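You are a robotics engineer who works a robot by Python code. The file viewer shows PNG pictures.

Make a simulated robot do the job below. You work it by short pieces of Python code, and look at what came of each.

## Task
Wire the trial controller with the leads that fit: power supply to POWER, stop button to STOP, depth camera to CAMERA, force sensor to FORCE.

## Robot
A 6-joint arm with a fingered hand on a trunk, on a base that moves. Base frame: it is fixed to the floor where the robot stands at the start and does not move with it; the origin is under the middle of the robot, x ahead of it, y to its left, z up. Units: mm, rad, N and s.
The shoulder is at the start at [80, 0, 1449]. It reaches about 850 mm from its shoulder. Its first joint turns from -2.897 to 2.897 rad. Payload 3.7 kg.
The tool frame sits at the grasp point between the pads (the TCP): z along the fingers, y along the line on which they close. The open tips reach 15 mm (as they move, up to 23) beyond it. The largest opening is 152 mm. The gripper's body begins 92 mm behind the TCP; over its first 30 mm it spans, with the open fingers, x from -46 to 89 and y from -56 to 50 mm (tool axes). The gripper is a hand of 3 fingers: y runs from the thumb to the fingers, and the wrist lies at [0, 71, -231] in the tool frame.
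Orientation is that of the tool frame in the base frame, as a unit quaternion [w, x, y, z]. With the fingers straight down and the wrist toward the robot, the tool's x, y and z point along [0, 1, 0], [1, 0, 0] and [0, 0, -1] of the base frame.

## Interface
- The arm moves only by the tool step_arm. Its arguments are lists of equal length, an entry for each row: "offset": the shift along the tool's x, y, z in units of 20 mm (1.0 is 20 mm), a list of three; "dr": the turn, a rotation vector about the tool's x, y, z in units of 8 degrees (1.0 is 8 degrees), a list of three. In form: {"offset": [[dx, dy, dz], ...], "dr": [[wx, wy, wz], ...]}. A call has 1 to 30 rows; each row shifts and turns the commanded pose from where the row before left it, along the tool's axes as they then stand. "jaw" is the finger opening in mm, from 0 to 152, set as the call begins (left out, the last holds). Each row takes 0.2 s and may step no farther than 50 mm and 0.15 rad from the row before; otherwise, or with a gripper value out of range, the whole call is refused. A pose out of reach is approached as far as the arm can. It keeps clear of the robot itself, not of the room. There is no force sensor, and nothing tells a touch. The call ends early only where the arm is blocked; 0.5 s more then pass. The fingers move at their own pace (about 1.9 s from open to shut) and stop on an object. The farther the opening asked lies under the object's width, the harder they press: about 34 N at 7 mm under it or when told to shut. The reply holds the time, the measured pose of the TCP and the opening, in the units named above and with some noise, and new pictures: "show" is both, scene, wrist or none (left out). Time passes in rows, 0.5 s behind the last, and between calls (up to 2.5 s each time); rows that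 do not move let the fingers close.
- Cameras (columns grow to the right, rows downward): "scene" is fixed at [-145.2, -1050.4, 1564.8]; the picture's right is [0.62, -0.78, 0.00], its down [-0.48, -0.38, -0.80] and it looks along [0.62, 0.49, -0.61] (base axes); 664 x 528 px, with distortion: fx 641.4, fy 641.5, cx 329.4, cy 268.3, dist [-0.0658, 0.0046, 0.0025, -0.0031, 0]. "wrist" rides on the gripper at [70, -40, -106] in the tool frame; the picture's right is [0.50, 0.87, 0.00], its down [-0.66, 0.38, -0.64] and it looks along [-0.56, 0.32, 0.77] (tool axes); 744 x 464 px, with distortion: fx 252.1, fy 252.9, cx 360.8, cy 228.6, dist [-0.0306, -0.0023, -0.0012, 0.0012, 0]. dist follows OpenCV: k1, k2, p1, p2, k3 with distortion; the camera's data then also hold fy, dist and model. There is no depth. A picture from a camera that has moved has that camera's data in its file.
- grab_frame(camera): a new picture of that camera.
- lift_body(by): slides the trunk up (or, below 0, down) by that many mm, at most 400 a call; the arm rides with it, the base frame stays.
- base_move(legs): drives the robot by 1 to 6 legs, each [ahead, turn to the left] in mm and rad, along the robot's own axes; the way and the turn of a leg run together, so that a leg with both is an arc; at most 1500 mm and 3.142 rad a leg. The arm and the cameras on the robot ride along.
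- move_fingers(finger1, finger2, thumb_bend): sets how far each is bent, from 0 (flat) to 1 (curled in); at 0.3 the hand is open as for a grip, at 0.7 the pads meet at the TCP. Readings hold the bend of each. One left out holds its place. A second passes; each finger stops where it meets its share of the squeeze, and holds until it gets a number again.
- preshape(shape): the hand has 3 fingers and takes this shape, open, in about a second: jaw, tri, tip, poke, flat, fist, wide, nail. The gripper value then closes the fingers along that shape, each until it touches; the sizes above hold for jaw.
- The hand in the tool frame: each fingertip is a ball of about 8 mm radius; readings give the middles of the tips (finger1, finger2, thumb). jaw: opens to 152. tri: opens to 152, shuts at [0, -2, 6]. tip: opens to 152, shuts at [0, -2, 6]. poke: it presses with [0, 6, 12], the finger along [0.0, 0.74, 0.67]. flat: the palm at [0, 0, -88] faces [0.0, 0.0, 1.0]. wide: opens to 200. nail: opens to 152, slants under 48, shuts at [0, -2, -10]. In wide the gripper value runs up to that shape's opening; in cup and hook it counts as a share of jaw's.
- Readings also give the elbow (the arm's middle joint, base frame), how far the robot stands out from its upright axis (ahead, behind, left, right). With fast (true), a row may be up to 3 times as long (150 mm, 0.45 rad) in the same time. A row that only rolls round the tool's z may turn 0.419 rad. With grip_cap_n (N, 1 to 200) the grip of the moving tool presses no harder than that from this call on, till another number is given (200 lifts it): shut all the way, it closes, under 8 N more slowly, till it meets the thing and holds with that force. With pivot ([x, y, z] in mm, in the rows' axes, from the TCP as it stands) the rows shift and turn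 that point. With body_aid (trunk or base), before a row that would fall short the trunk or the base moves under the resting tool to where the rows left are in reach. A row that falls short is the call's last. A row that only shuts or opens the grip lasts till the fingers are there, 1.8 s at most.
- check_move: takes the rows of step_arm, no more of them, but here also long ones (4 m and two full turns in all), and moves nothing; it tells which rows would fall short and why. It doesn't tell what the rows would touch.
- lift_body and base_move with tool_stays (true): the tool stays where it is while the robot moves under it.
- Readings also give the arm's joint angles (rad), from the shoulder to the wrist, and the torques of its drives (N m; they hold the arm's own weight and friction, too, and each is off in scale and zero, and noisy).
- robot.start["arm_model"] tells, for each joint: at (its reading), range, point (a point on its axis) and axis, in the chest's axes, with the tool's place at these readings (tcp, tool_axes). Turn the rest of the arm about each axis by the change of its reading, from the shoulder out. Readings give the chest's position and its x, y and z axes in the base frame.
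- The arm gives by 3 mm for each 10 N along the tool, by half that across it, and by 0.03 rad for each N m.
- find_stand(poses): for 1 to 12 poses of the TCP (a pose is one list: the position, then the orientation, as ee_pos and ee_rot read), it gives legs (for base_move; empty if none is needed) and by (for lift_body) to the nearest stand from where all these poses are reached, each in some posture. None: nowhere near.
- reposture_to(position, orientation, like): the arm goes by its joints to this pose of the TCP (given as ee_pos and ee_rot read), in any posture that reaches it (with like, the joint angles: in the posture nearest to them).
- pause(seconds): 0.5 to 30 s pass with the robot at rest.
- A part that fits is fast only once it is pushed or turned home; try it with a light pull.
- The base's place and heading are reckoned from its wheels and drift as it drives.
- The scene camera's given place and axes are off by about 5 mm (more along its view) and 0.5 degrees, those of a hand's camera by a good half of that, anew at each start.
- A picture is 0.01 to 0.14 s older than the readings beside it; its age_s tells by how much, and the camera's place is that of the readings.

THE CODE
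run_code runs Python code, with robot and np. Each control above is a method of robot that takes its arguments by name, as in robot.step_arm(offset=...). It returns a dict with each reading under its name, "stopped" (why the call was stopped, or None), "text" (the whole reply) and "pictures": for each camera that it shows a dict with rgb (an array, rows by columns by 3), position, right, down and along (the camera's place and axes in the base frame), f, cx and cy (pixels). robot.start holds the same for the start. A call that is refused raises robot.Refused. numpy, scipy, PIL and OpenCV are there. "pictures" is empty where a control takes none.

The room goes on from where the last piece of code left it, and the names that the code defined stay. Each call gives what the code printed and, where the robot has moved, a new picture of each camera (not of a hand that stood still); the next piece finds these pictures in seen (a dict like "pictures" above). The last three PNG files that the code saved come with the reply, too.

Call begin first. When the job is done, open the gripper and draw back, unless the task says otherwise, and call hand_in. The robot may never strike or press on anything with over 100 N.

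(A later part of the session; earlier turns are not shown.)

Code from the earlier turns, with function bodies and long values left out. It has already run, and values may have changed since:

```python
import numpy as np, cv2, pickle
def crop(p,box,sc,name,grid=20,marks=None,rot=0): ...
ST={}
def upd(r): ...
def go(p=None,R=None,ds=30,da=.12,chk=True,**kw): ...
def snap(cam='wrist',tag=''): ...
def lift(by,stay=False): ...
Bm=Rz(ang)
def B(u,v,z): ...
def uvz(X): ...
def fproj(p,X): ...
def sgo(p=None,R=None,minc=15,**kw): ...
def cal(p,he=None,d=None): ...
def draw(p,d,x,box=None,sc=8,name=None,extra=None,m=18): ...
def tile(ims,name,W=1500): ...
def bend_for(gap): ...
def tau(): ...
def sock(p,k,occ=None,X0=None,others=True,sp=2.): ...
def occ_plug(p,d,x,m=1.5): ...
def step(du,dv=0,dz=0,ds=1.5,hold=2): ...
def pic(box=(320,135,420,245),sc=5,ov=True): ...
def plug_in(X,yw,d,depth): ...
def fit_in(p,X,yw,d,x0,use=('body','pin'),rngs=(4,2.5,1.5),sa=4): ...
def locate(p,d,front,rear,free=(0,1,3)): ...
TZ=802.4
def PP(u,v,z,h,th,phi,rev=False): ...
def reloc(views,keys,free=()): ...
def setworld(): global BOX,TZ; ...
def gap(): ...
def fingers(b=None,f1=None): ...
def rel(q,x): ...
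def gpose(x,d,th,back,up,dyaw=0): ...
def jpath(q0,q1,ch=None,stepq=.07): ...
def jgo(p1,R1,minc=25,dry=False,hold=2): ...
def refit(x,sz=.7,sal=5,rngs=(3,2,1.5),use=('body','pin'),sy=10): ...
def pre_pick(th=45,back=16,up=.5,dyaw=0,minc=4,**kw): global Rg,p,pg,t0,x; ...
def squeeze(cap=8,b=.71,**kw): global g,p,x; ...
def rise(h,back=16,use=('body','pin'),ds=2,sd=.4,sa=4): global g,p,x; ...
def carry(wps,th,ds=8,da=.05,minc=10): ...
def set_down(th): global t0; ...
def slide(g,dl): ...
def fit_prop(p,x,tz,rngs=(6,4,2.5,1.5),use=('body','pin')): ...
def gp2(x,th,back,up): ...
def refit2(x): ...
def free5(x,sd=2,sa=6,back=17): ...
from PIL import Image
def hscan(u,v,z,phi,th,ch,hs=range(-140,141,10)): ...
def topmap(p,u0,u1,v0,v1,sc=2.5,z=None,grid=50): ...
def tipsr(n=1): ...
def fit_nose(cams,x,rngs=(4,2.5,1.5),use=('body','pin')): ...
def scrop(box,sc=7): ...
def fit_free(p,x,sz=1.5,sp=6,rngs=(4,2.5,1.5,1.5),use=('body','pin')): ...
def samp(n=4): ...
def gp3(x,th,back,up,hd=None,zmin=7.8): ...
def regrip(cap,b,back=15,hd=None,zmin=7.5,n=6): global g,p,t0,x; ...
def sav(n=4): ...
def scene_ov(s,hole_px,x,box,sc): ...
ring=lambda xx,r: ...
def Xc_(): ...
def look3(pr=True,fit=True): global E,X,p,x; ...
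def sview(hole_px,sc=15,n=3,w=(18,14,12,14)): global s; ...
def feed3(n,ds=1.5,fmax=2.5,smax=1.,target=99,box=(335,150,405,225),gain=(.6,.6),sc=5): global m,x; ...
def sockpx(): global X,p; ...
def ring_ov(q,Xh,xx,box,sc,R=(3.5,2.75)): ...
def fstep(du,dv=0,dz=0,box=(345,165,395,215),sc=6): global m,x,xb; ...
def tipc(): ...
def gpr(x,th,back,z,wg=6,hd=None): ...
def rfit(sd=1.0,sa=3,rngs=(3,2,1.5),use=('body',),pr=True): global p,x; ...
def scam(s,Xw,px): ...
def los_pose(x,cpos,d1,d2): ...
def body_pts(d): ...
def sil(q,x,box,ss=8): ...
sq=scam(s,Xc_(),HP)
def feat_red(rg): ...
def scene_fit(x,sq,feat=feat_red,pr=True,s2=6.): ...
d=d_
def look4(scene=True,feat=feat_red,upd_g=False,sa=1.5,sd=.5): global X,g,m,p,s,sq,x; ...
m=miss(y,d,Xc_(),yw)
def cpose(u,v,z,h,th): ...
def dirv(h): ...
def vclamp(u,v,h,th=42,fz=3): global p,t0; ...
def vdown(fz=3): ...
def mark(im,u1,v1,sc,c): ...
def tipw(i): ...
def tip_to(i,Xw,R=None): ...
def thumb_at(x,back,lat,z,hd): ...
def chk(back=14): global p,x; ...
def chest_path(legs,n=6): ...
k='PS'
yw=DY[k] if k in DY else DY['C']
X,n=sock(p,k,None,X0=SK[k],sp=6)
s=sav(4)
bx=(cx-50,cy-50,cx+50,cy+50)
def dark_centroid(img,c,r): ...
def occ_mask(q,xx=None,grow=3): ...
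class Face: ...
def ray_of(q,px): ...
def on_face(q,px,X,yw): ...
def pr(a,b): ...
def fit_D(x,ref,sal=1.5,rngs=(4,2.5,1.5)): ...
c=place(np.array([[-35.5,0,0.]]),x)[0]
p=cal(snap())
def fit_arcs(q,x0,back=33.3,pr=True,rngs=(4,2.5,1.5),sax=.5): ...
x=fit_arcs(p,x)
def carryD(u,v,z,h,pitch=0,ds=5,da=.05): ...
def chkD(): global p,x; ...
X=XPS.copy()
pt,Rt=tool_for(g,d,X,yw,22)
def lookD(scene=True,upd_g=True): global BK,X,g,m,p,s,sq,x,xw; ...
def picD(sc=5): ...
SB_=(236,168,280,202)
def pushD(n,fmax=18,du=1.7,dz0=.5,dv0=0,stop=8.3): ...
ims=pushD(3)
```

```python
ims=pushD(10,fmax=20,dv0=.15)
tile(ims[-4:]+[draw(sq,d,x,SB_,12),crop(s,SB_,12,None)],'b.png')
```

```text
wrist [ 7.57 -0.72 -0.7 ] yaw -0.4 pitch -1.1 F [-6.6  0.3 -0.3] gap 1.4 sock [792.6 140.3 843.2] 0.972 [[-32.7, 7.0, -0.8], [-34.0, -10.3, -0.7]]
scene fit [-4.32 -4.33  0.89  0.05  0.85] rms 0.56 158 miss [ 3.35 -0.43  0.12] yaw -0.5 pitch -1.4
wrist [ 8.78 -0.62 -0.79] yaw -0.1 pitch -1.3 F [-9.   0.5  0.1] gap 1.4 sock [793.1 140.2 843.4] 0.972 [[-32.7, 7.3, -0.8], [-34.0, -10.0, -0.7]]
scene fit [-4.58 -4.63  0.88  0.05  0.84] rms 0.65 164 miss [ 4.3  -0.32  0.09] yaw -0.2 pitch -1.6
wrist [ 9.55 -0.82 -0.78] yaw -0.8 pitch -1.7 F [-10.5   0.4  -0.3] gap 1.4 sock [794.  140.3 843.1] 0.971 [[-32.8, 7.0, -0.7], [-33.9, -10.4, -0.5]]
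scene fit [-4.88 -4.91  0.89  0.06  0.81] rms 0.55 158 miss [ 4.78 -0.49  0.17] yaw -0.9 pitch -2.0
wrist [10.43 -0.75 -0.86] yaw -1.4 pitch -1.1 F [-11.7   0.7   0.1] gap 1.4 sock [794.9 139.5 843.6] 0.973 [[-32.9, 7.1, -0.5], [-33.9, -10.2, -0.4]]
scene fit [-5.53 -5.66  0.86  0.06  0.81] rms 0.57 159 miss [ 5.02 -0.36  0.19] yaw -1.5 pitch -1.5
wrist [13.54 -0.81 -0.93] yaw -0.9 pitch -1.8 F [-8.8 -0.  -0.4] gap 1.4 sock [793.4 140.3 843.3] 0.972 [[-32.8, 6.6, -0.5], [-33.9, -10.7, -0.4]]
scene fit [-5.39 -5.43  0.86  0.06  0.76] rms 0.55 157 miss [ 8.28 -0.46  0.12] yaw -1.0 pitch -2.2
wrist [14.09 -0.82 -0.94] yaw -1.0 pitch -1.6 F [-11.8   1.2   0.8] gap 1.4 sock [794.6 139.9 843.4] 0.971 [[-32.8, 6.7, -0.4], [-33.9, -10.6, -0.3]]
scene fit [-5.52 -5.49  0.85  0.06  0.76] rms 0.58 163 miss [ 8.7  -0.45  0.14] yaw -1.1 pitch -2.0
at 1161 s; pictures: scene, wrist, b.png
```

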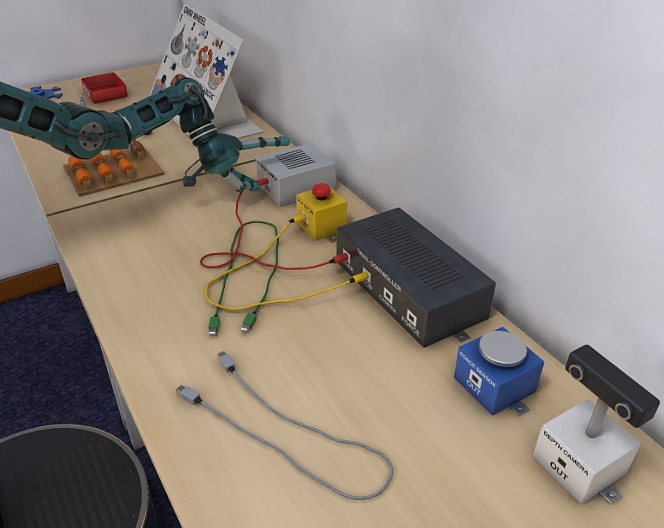

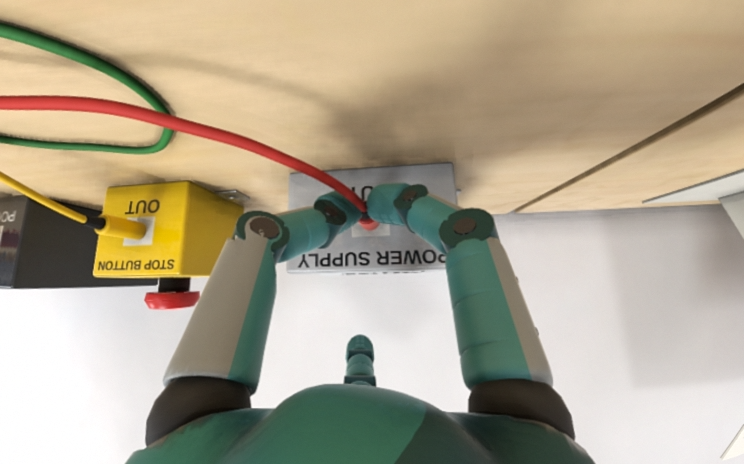

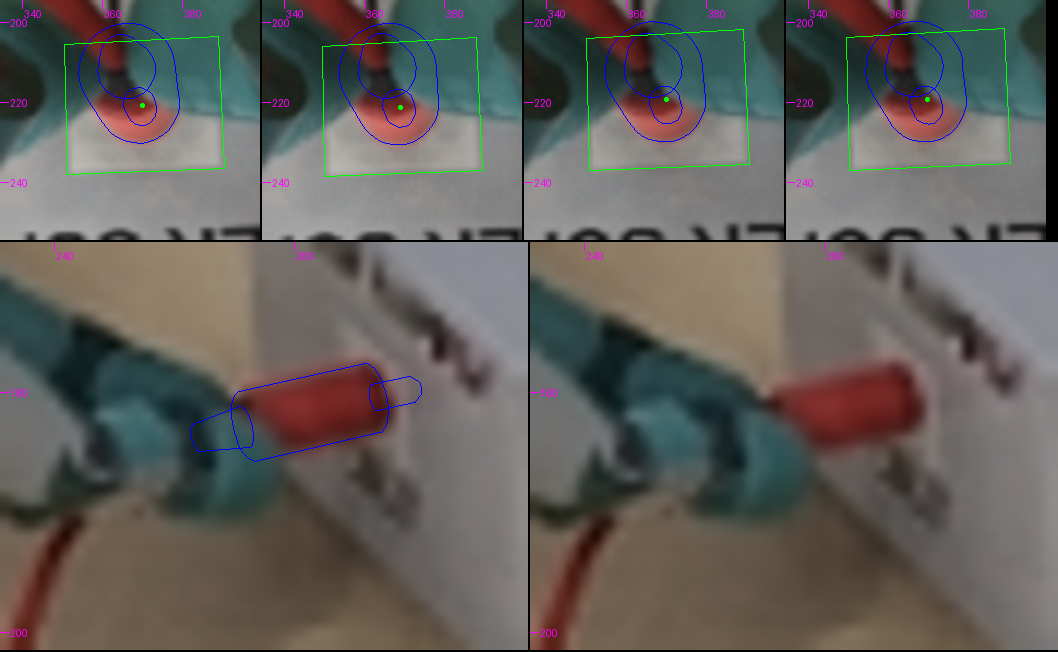

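```python
for i in range(2):
    step(1.5,0,.2,ds=1); F=lookD()
give=(X-B(788.7,140.2,842.6))@Bm; print(give.round(1))
step(-give[0]-1,-give[1],-give[2],ds=1); X=B(788.7,140.2,842.6); F=lookD()
for i in range(3):
    step(-1.5,0,-.2,ds=1); F=lookD()
    if F[0]>2.5: break
tile([picD(6),draw(sq,d,x,SB_,12)],'b.png')
```

```text
wrist [14.64 -1.   -0.96] yaw -2.3 pitch -0.9 F [-12.    0.8  -0.4] gap 2.5 sock [795.  139.5 843.9] 0.971 [[-33.7, 7.5, -1.1], [-33.2, -10.9, 0.0]]
scene fit [-5.98 -5.96  0.85  0.05  0.77] rms 0.51 161 miss [ 8.8  -0.58  0.2 ] yaw -2.3 pitch -1.3
wrist [15.81 -1.09 -1.12] yaw -1.9 pitch -0.5 F [-12.7   1.8  -0.8] gap 2.5 sock [795.2 139.9 844. ] 0.969 [[-33.5, 7.5, -0.6], [-33.0, -11.0, 0.5]]
scene fit [-7.21 -7.15  0.84  0.06  0.76] rms 0.56 155 miss [ 8.78 -0.59  0.3 ] yaw -2.0 pitch -1.1
[ 6.5 -0.3  1.4]
wrist [14.77 -1.17 -1.01] yaw -2.8 pitch -0.7 F [-0.4 -0.2 -0.7] gap 1.2 sock [789.3 140.4 842.6] 0.967 [[-34.1, 6.8, -0.8], [-32.7, -10.3, 0.7]]
scene fit [-6.1  -6.07  0.85  0.06  0.75] rms 0.51 160 miss [ 8.81 -0.75  0.18] yaw -2.9 pitch -1.1
wrist [14.11 -1.04 -0.94] yaw -2.2 pitch -0.8 F [ 2.  -0.2  0.1] gap 1.2 sock [788.4 140.6 842.4] 0.969 [[-34.0, 6.9, -1.0], [-32.7, -10.2, 0.5]]
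scene fit [-5.47 -5.35  0.85  0.06  0.76] rms 0.65 160 miss [ 8.78 -0.67  0.13] yaw -2.3 pitch -1.2
wrist [13.6  -0.76 -0.94] yaw -1.1 pitch -0.8 F [ 4.4 -0.5 -0.1] gap 1.2 sock [787.3 140.7 842.5] 0.969 [[-33.7, 7.4, -1.3], [-32.8, -9.7, 0.2]]
scene fit [-5.05 -5.05  0.85  0.06  0.75] rms 0.62 155 miss [ 8.66 -0.43  0.03] yaw -1.2 pitch -1.2
at 1167 s; pictures: scene, wrist, b.png
```

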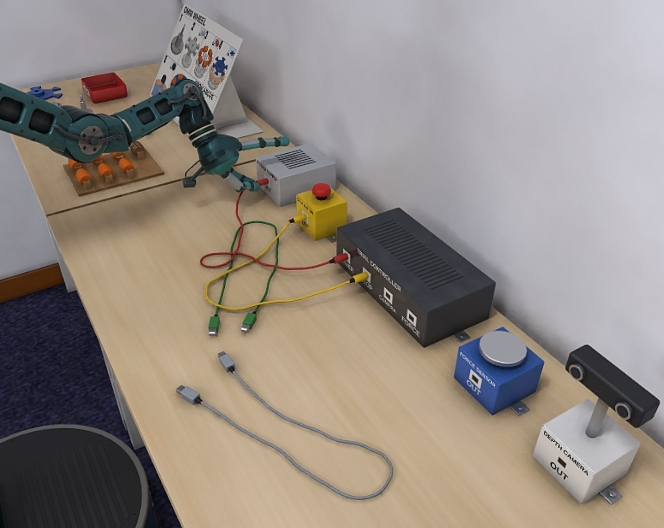

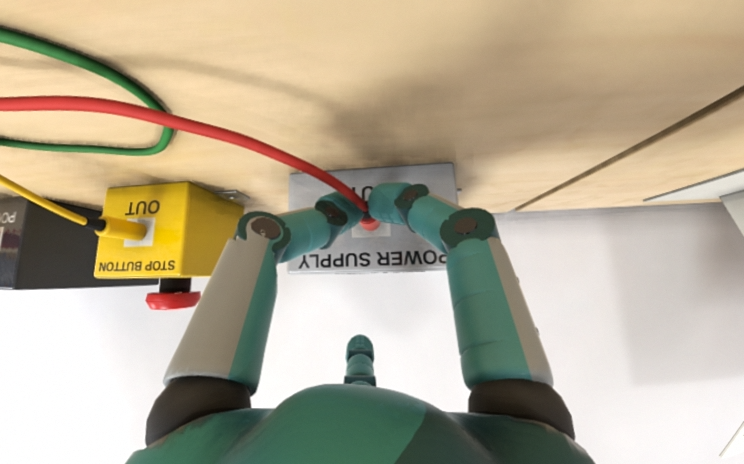

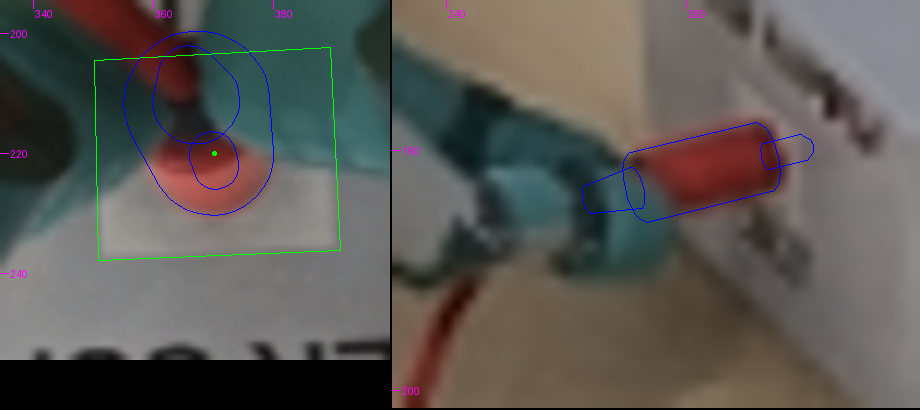

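```python
step(3,0,.3,ds=1); go(hold=1,grip_cap_n=200); fingers(bend_for(24)); step(-10,0,25,ds=4); step(-50,0,40,ds=10)
fingers(.6,.55); PHI=30
pt,Rt=PP(690,130,TZ+110,0,45,30)
try: sgo(pt,Rt,ds=15,minc=25)
except RuntimeError as e: print(e); jgo(pt,Rt)
fingers(.55,0.); sgo(*PP(728,140,TZ+68,-1,42,30),ds=8,minc=10,hold=3)
p=cal(snap()); X=B(790,140.5,841); x=plug_in(X,yw,d,9.3); X,n=sock(p,k,occ_plug(p,d,x,4),X0=X,sp=3); print(uvz(X),n)
x=fit_in(p,X,yw,d,plug_in(X,yw,d,9.3),use=('body',),rngs=(5,3,1.5)); c=fproj(p,X[None])[0].astype(int); bx=(c[0]-50,c[1]-35,c[0]+35,c[1]+55)
tile([pic(bx,6),pic(bx,6,False)],'b.png')
```

```text
Traceback (most recent call last):
  File "code212", line 1, in <module>
    step(3,0,.3,ds=1); go(hold=1,grip_cap_n=200); fingers(bend_for(24)); step(-10,0,25,ds=4); step(-50,0,40,ds=10)
                                                                                              ~~~~^^^^^^^^^^^^^^^^
  File "code43", line 4, in step
    n=nvec(yw); go(ST['cp']+n*du+np.cross([0,0,1],n)*dv+np.array([0,0,dz]),ds=ds,hold=hold)
                ~~^^^^^^^^^^^^^^^^^^^^^^^^^^^^^^^^^^^^^^^^^^^^^^^^^^^^^^^^^^^^^^^^^^^^^^^^^
RuntimeError: no ik at 8/9
at 1172 s; pictures: scene, wrist
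```

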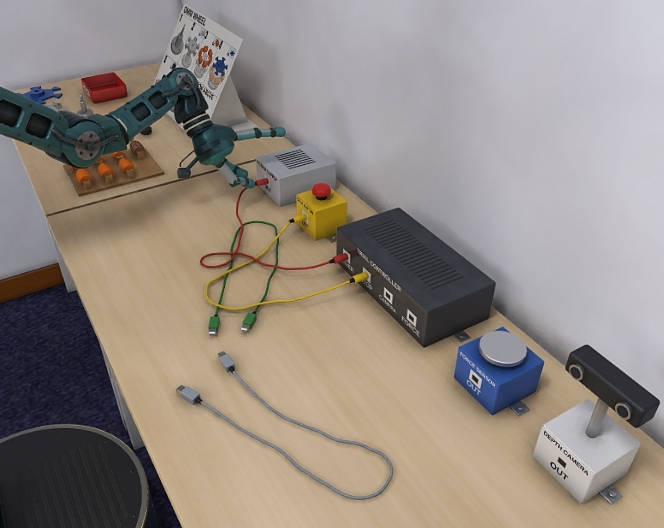

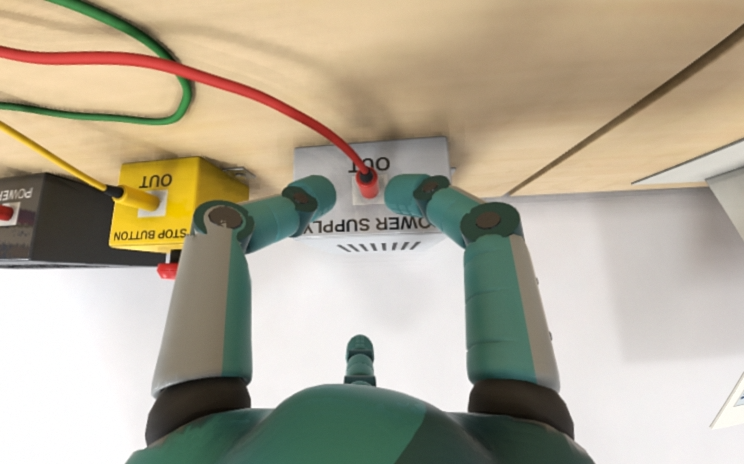

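```python
lift(55); step(-50,0,0,ds=10)
fingers(.6,.55); PHI=30
pt,Rt=PP(670,130,TZ+115,0,45,30)
try: sgo(pt,Rt,ds=15,minc=25)
except RuntimeError as e: print(e); jgo(pt,Rt)
fingers(.55,0.); sgo(*PP(728,140,TZ+68,-1,42,30),ds=8,minc=10,hold=3)
p=cal(snap()); X=B(790,140.5,841); x=plug_in(X,yw,d,9.3); X,n=sock(p,k,occ_plug(p,d,x,4),X0=X,sp=3); print(uvz(X),n)
x=fit_in(p,X,yw,d,plug_in(X,yw,d,9.3),use=('body',),rngs=(5,3,1.5)); c=fproj(p,X[None])[0].astype(int); bx=(c[0]-50,c[1]-35,c[0]+35,c[1]+55)
tile([pic(bx,6),pic(bx,6,False)],'b.png')
```

```text
unsafe None
jgo [-0.46  0.57  0.    1.34 -0.67 -1.92 -0.5 ] [-0.18  0.28  0.    1.76  0.53 -1.57  1.08] up 0 clear 74
[795.5 139.7 842.4] [[20, 13, 5, 19]]
depth 10.1 of 9.3 yaw 1.4 pitch -0.2 roll 0.0 [59]
at 1187 s; pictures: scene, wrist, b.png
```

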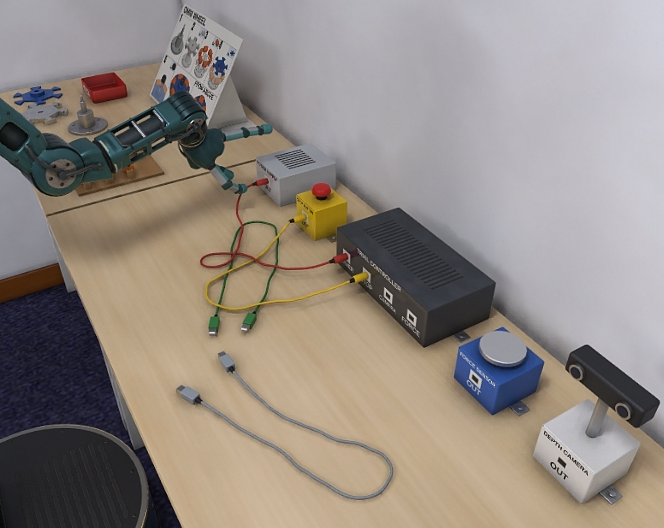

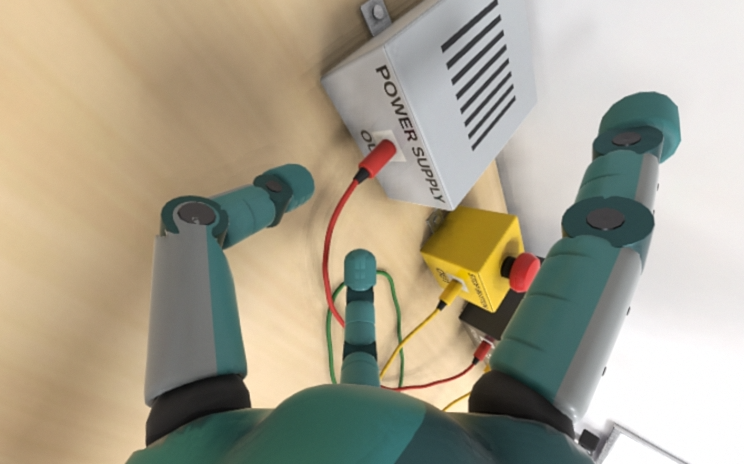

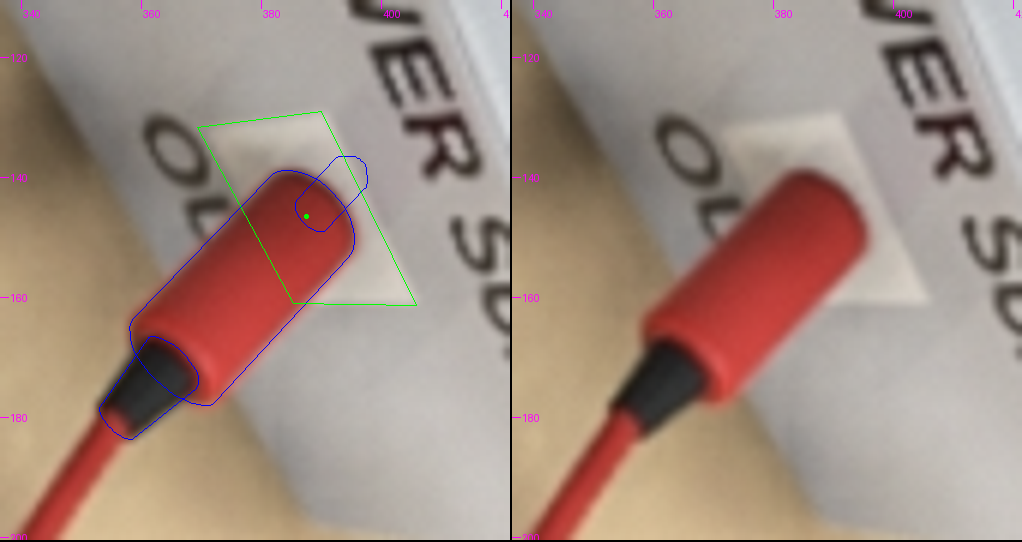

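```python
sgo(*PP(640,60,TZ+110,-10,45,30),ds=15,minc=10); fingers(bend_for(30),0.)
for zs in (1150,1190,1230,1270,1310):
    ch=(np.r_[ST['ch'][0][:2],zs],ST['ch'][1])
    for th_ in (35,45): print(zs,th_,hscan(550,-245,808,30,th_,ch,range(-150,1,10)),'|',hscan(500,-210,808,30,th_,ch,range(-150,1,10)),'|',hscan(670,-380,815,30,th_,ch,range(-150,1,10)),'|',hscan(610,-420,815,30,th_,ch,range(-150,1,10)))
```

```text
1150 35 ###### ###+. .... .  | +##### #++.. .... .  | ...### ##### #### .  | .##### ##### ##++ . 
1150 45 ###### ##### +... .  | ###### ####+ .... .  | ...### ##### #### #  | ..#### ##### ###+ # 
1190 35 +##### ##### .... .  | +##### ####+ .... .  | ...### ##### ###. .  | ..#### ##### ###. . 
1190 45 +##### ##### #+.. .  | ###### ##### #... .  | ....## ##### #### .  | ..#### ##### #### . 
1230 35 .##### ##### #+.. .  | .##### ##### +... .  | ....## ##### ##.. .  | ..#### ##### ###. . 
1230 45 .##### ##### ##+. .  | .##### ##### ##.. .  | ....## ##### #### .  | ...### ##### #### . 
1270 35 .+#### ##### ##+. .  | .##### ##### #+.. .  | .....# ##### #... .  | ...### ##### ##.. . 
1270 45 .+#### ##### ###+ .  | .+#### ##### ###. .  | .....# ##### ###. .  | ...### ##### ###. . 
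1310 35 ..#### ##### ###+ .  | .+#### ##### ##+. .  | ...... ##### .... .  | ....## ##### #... . 
1310 45 ..#### ##### #### +  | ..#### ##### #### .  | ...... ##### ##.. .  | ....## ##### ##.. .
at 1191 s; pictures: scene, wrist
```

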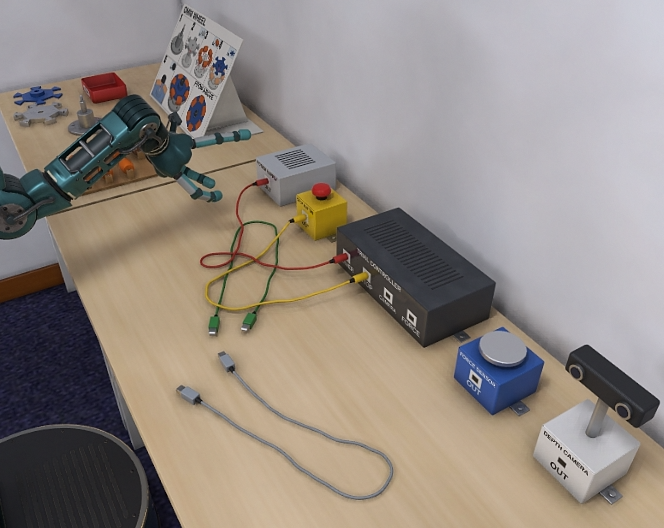

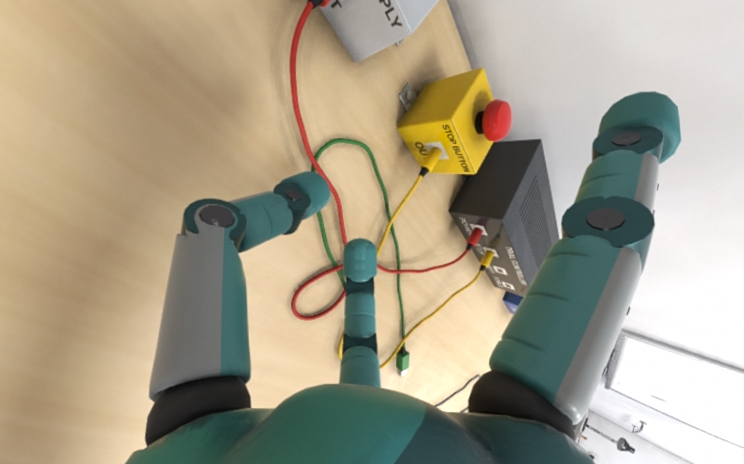

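```python
sgo(*PP(600,-100,TZ+110,-60,45,30),ds=20,minc=15); sgo(*PP(560,-200,TZ+100,-95,45,30),ds=20,minc=15)
lift(1230-ST['ch'][0][2],True); print(ST['ch'][0],ST['q'].round(2))
sgo(*PP(545,-235,TZ+55,-125,45,30),ds=12,minc=15,hold=3); p=cal(snap())
topmap(p,380,720,-420,-100,3.3).save('a.png')
```

```text
[  82.3   -9.2 1232.9] [ 0.17  0.37  0.    2.03 -0.25 -1.74  2.13]
at 1200 s; pictures: scene, wrist, a.png
```

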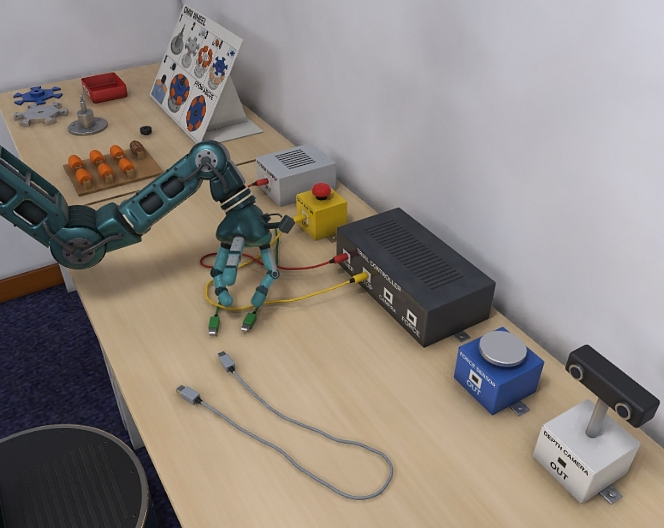

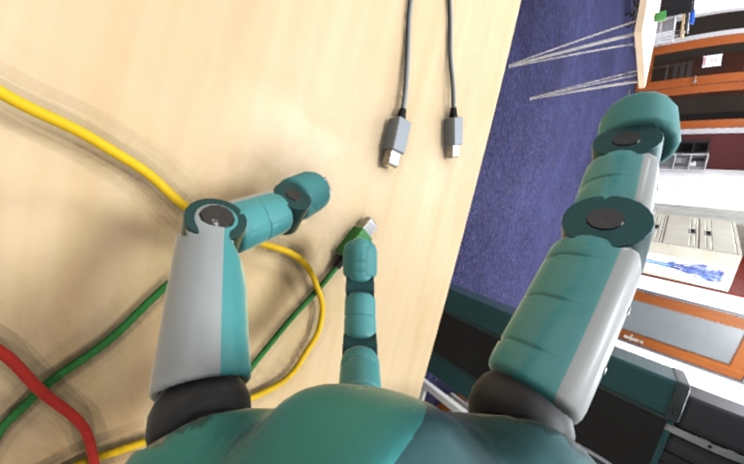

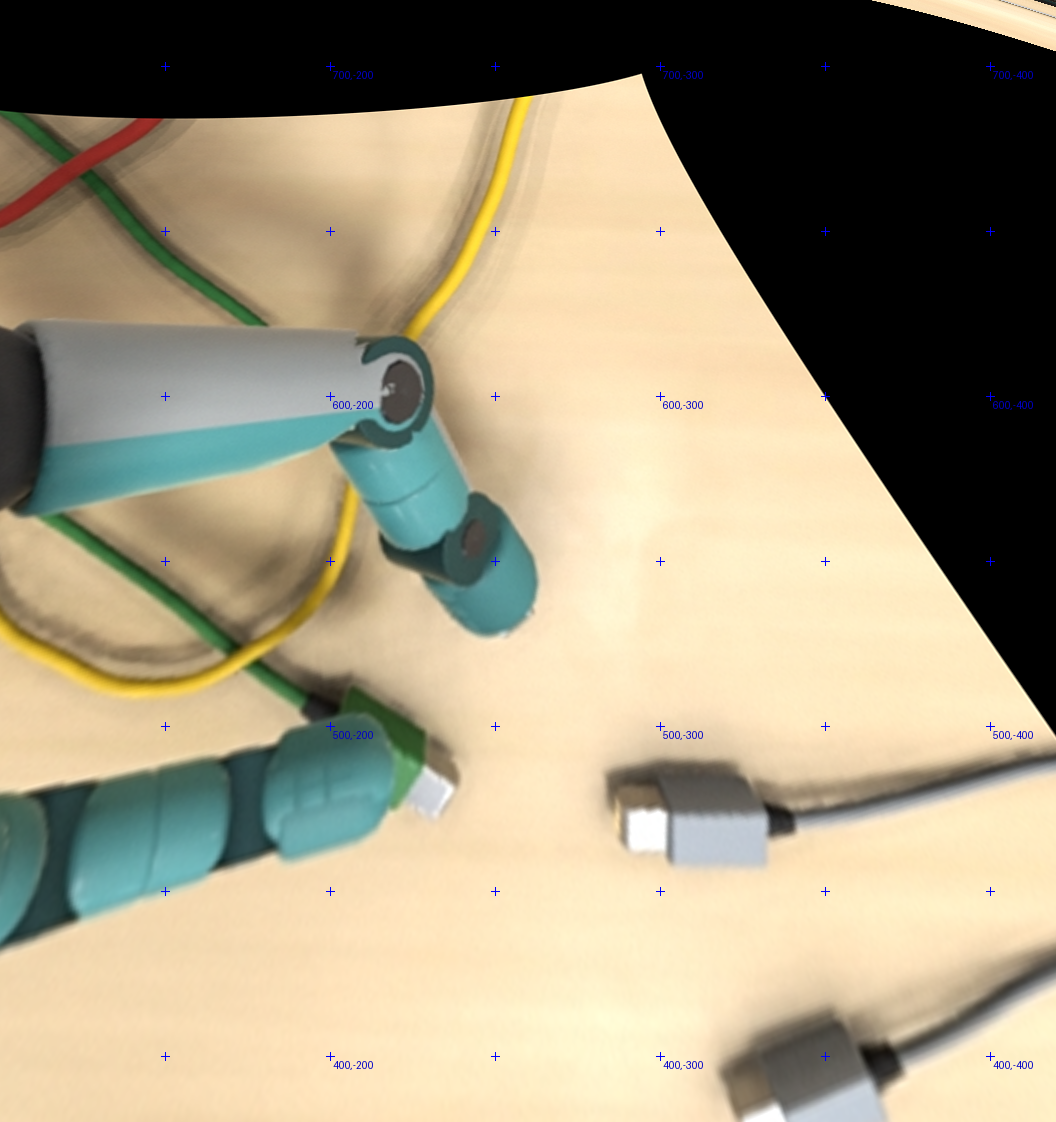

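```python
fingers(.3); upd(robot.pause(seconds=.5)); p=cal(snap()); pg1=p
crop(p,(220,90,480,290),5.5,'b.png')
```

```text
at 1202 s; pictures: scene, wrist, b.png
```

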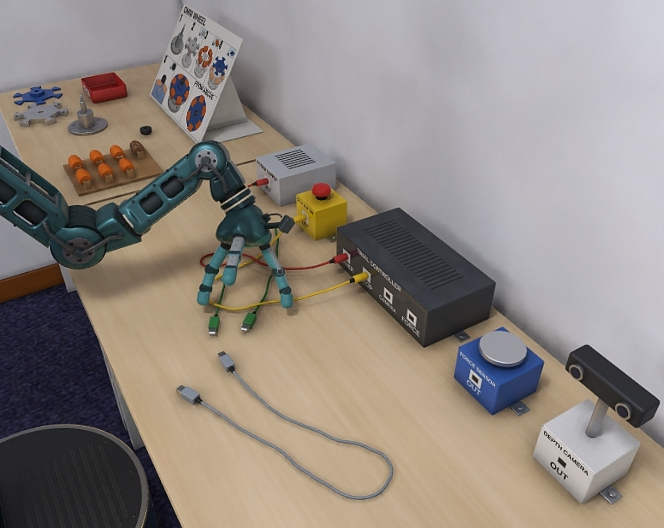

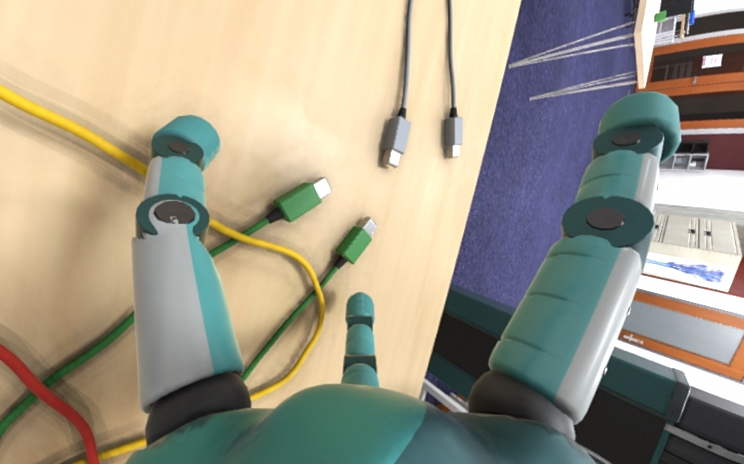

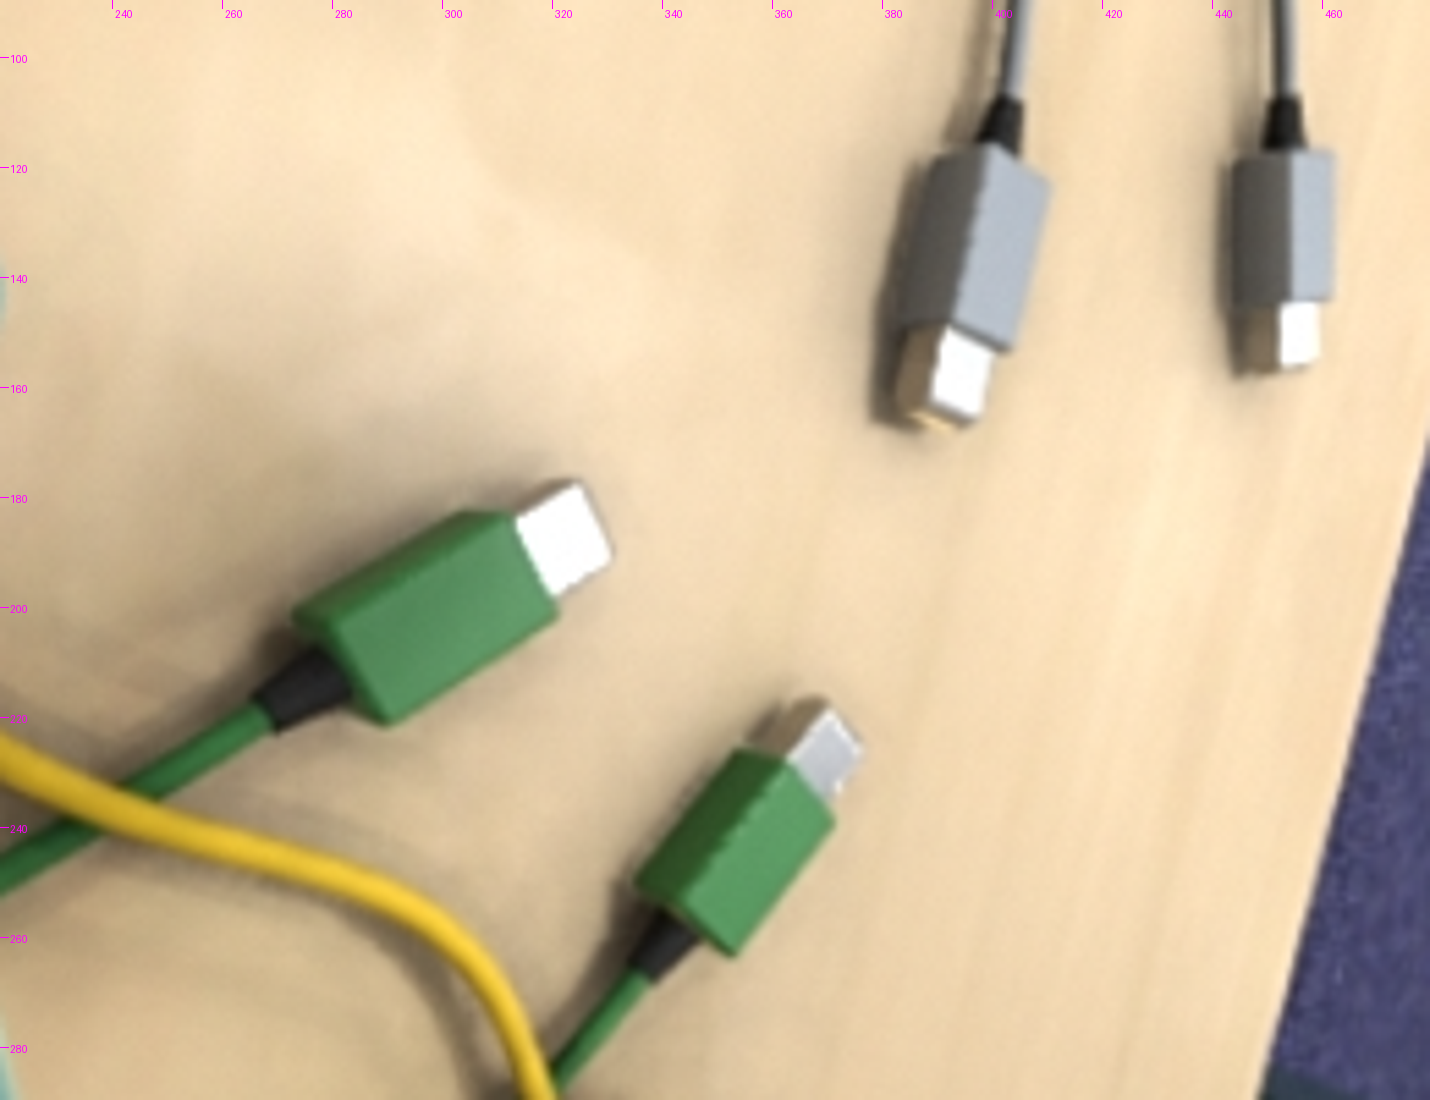

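```python
s=sav(3); p=cal(snap())
Image.fromarray(s['rgb']).resize((1328,1056),Image.BICUBIC).save('s.png')
Image.fromarray(p['rgb']).resize((1488,928),Image.BICUBIC).save('w.png')
topmap(s,300,900,-850,250,sc=1.4).save('t.png')
```

```text
at 1202 s; pictures: s.png, w.png, t.png
```

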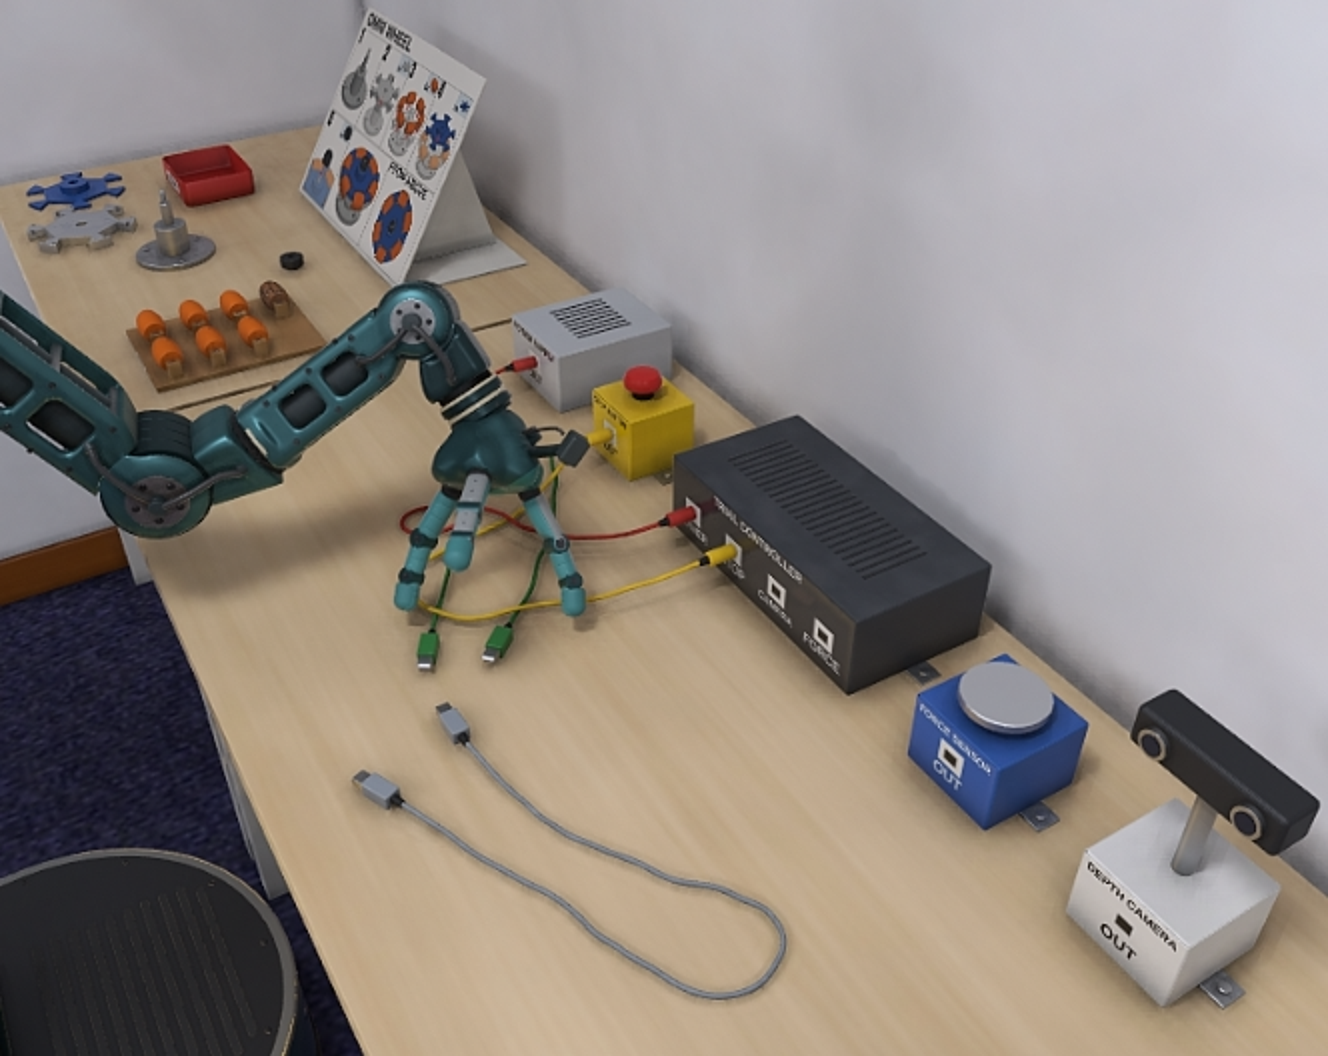

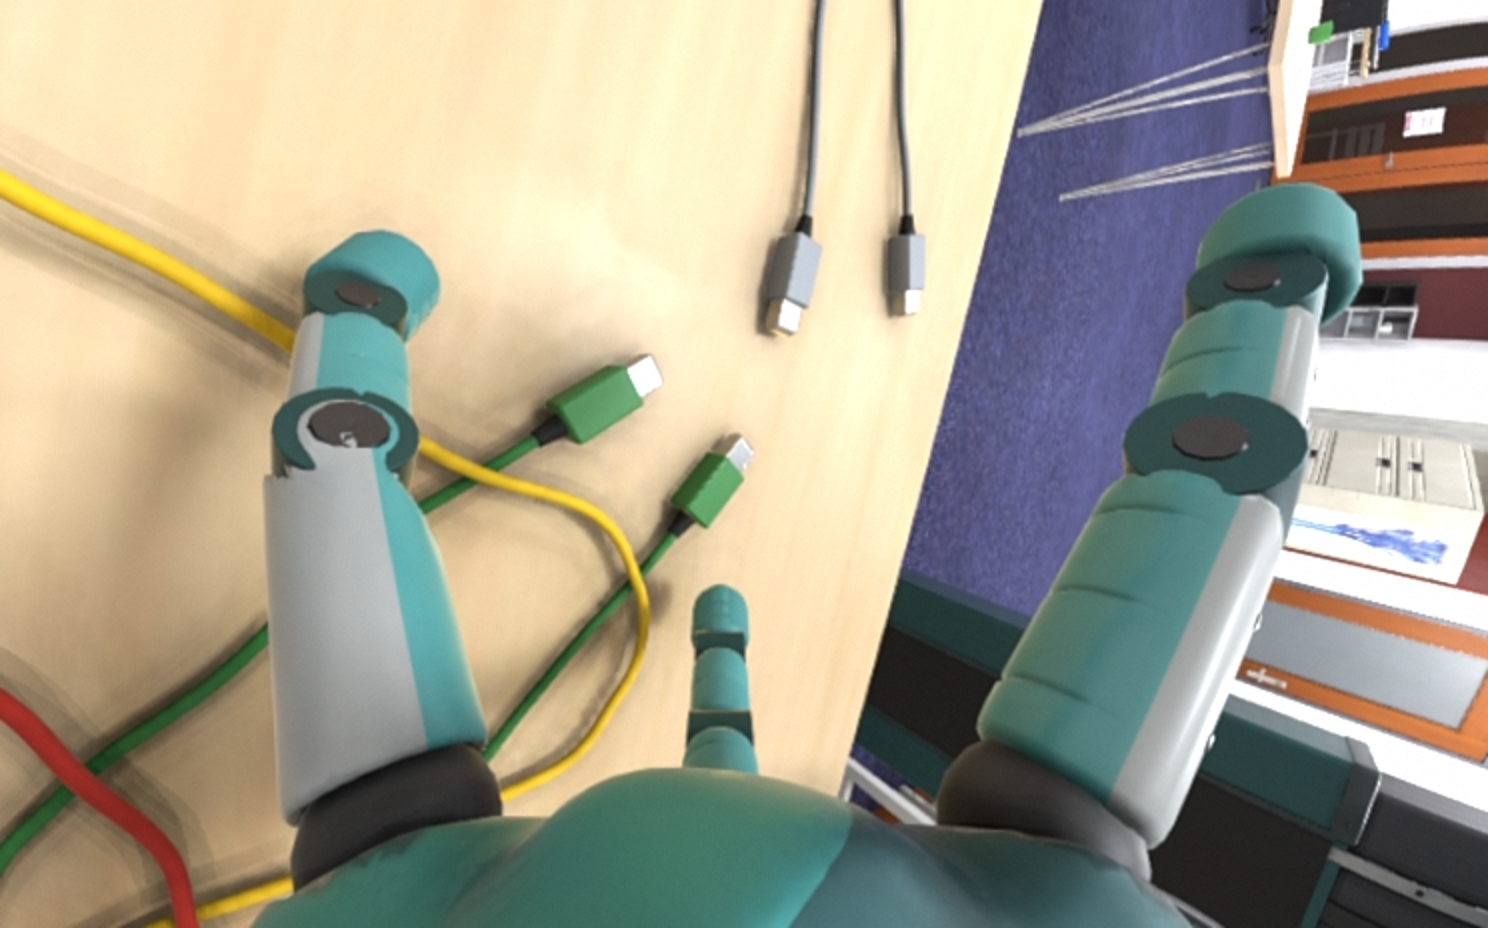

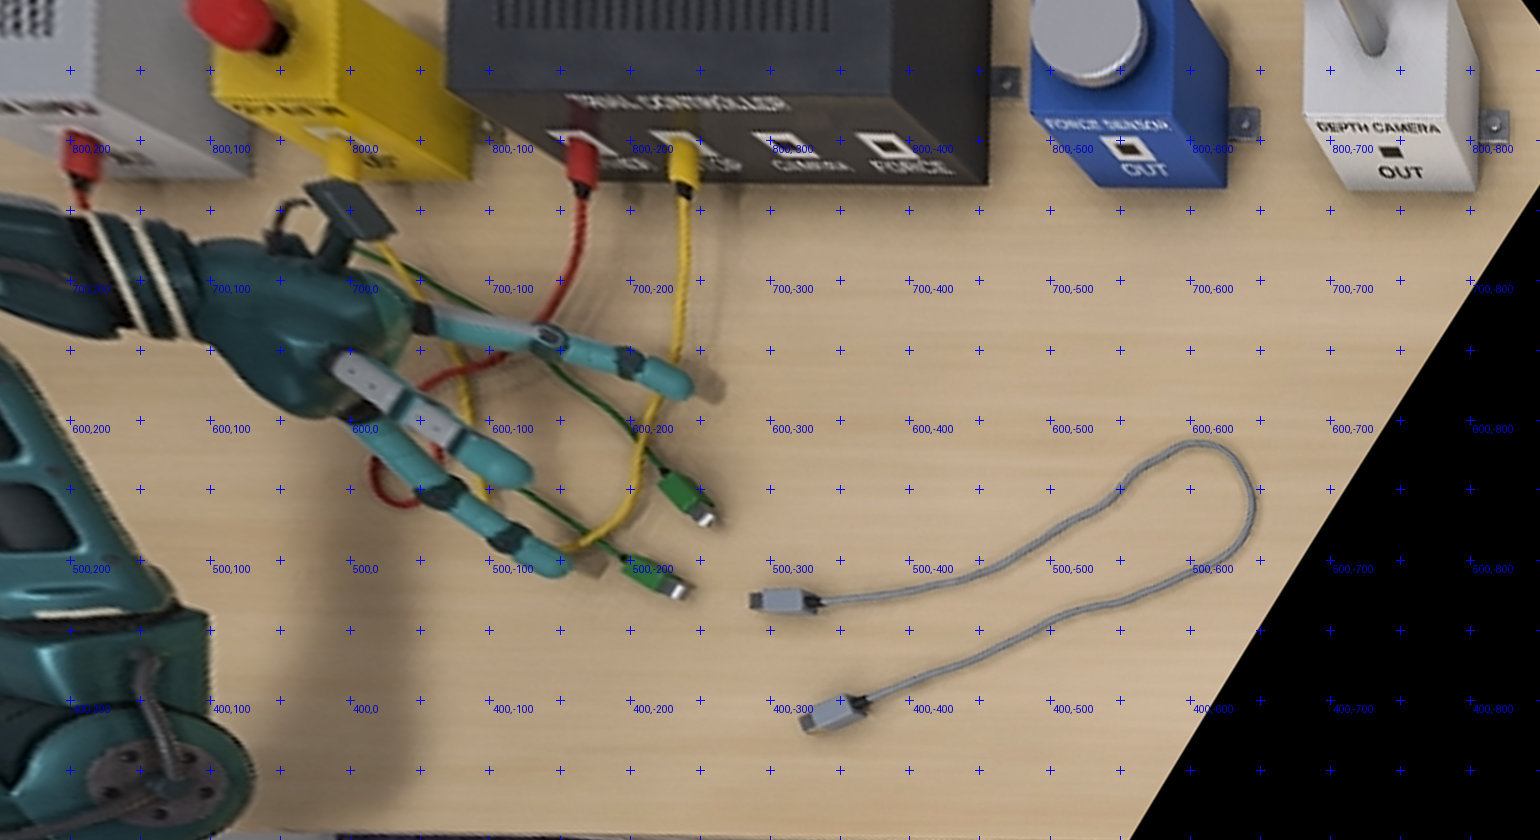

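```python
d={'k':'box','L':27.3,'W':15.5,'H':13.,'l':11.5,'w':11.5,'h':8.2}
pg1=p
xs={}
for nm,fr,re in (('g2',(313,192),(281,211)),('g1',(362,233),(344,256)),('y1',(393,150),(399,121)),('y2',(453,145),(453,118))):
    print(nm); xs[nm]=locate(p,d,fr,re)
tile([draw(p,d,xs[n],sc=7,m=12) for n in xs]+[crop(p,(265,170,345,230),9,None),crop(p,(325,205,395,280),9,None)],'a.png')
```

```text
g2
  fit n [[62, 29]] med res 0.15 px
[ 544.4 -248.6  807.4] yaw -138.5 pitch 0.0 roll 0.0
g1
  fit n [[52, 20]] med res 0.11 px
[ 490.3 -225.4  807.4] yaw -122.6 pitch 0.0 roll 0.0
y1
  fit n [[47, 16]] med res 0.69 px
[ 480.9 -299.7  807.4] yaw 77.7 pitch 0.0 roll 0.0
y2
  fit n [[42, 19]] med res 0.72 px
[ 395.8 -330.9  807.4] yaw 102.4 pitch 0.0 roll 0.0
at 1202 s; pictures: a.png
```

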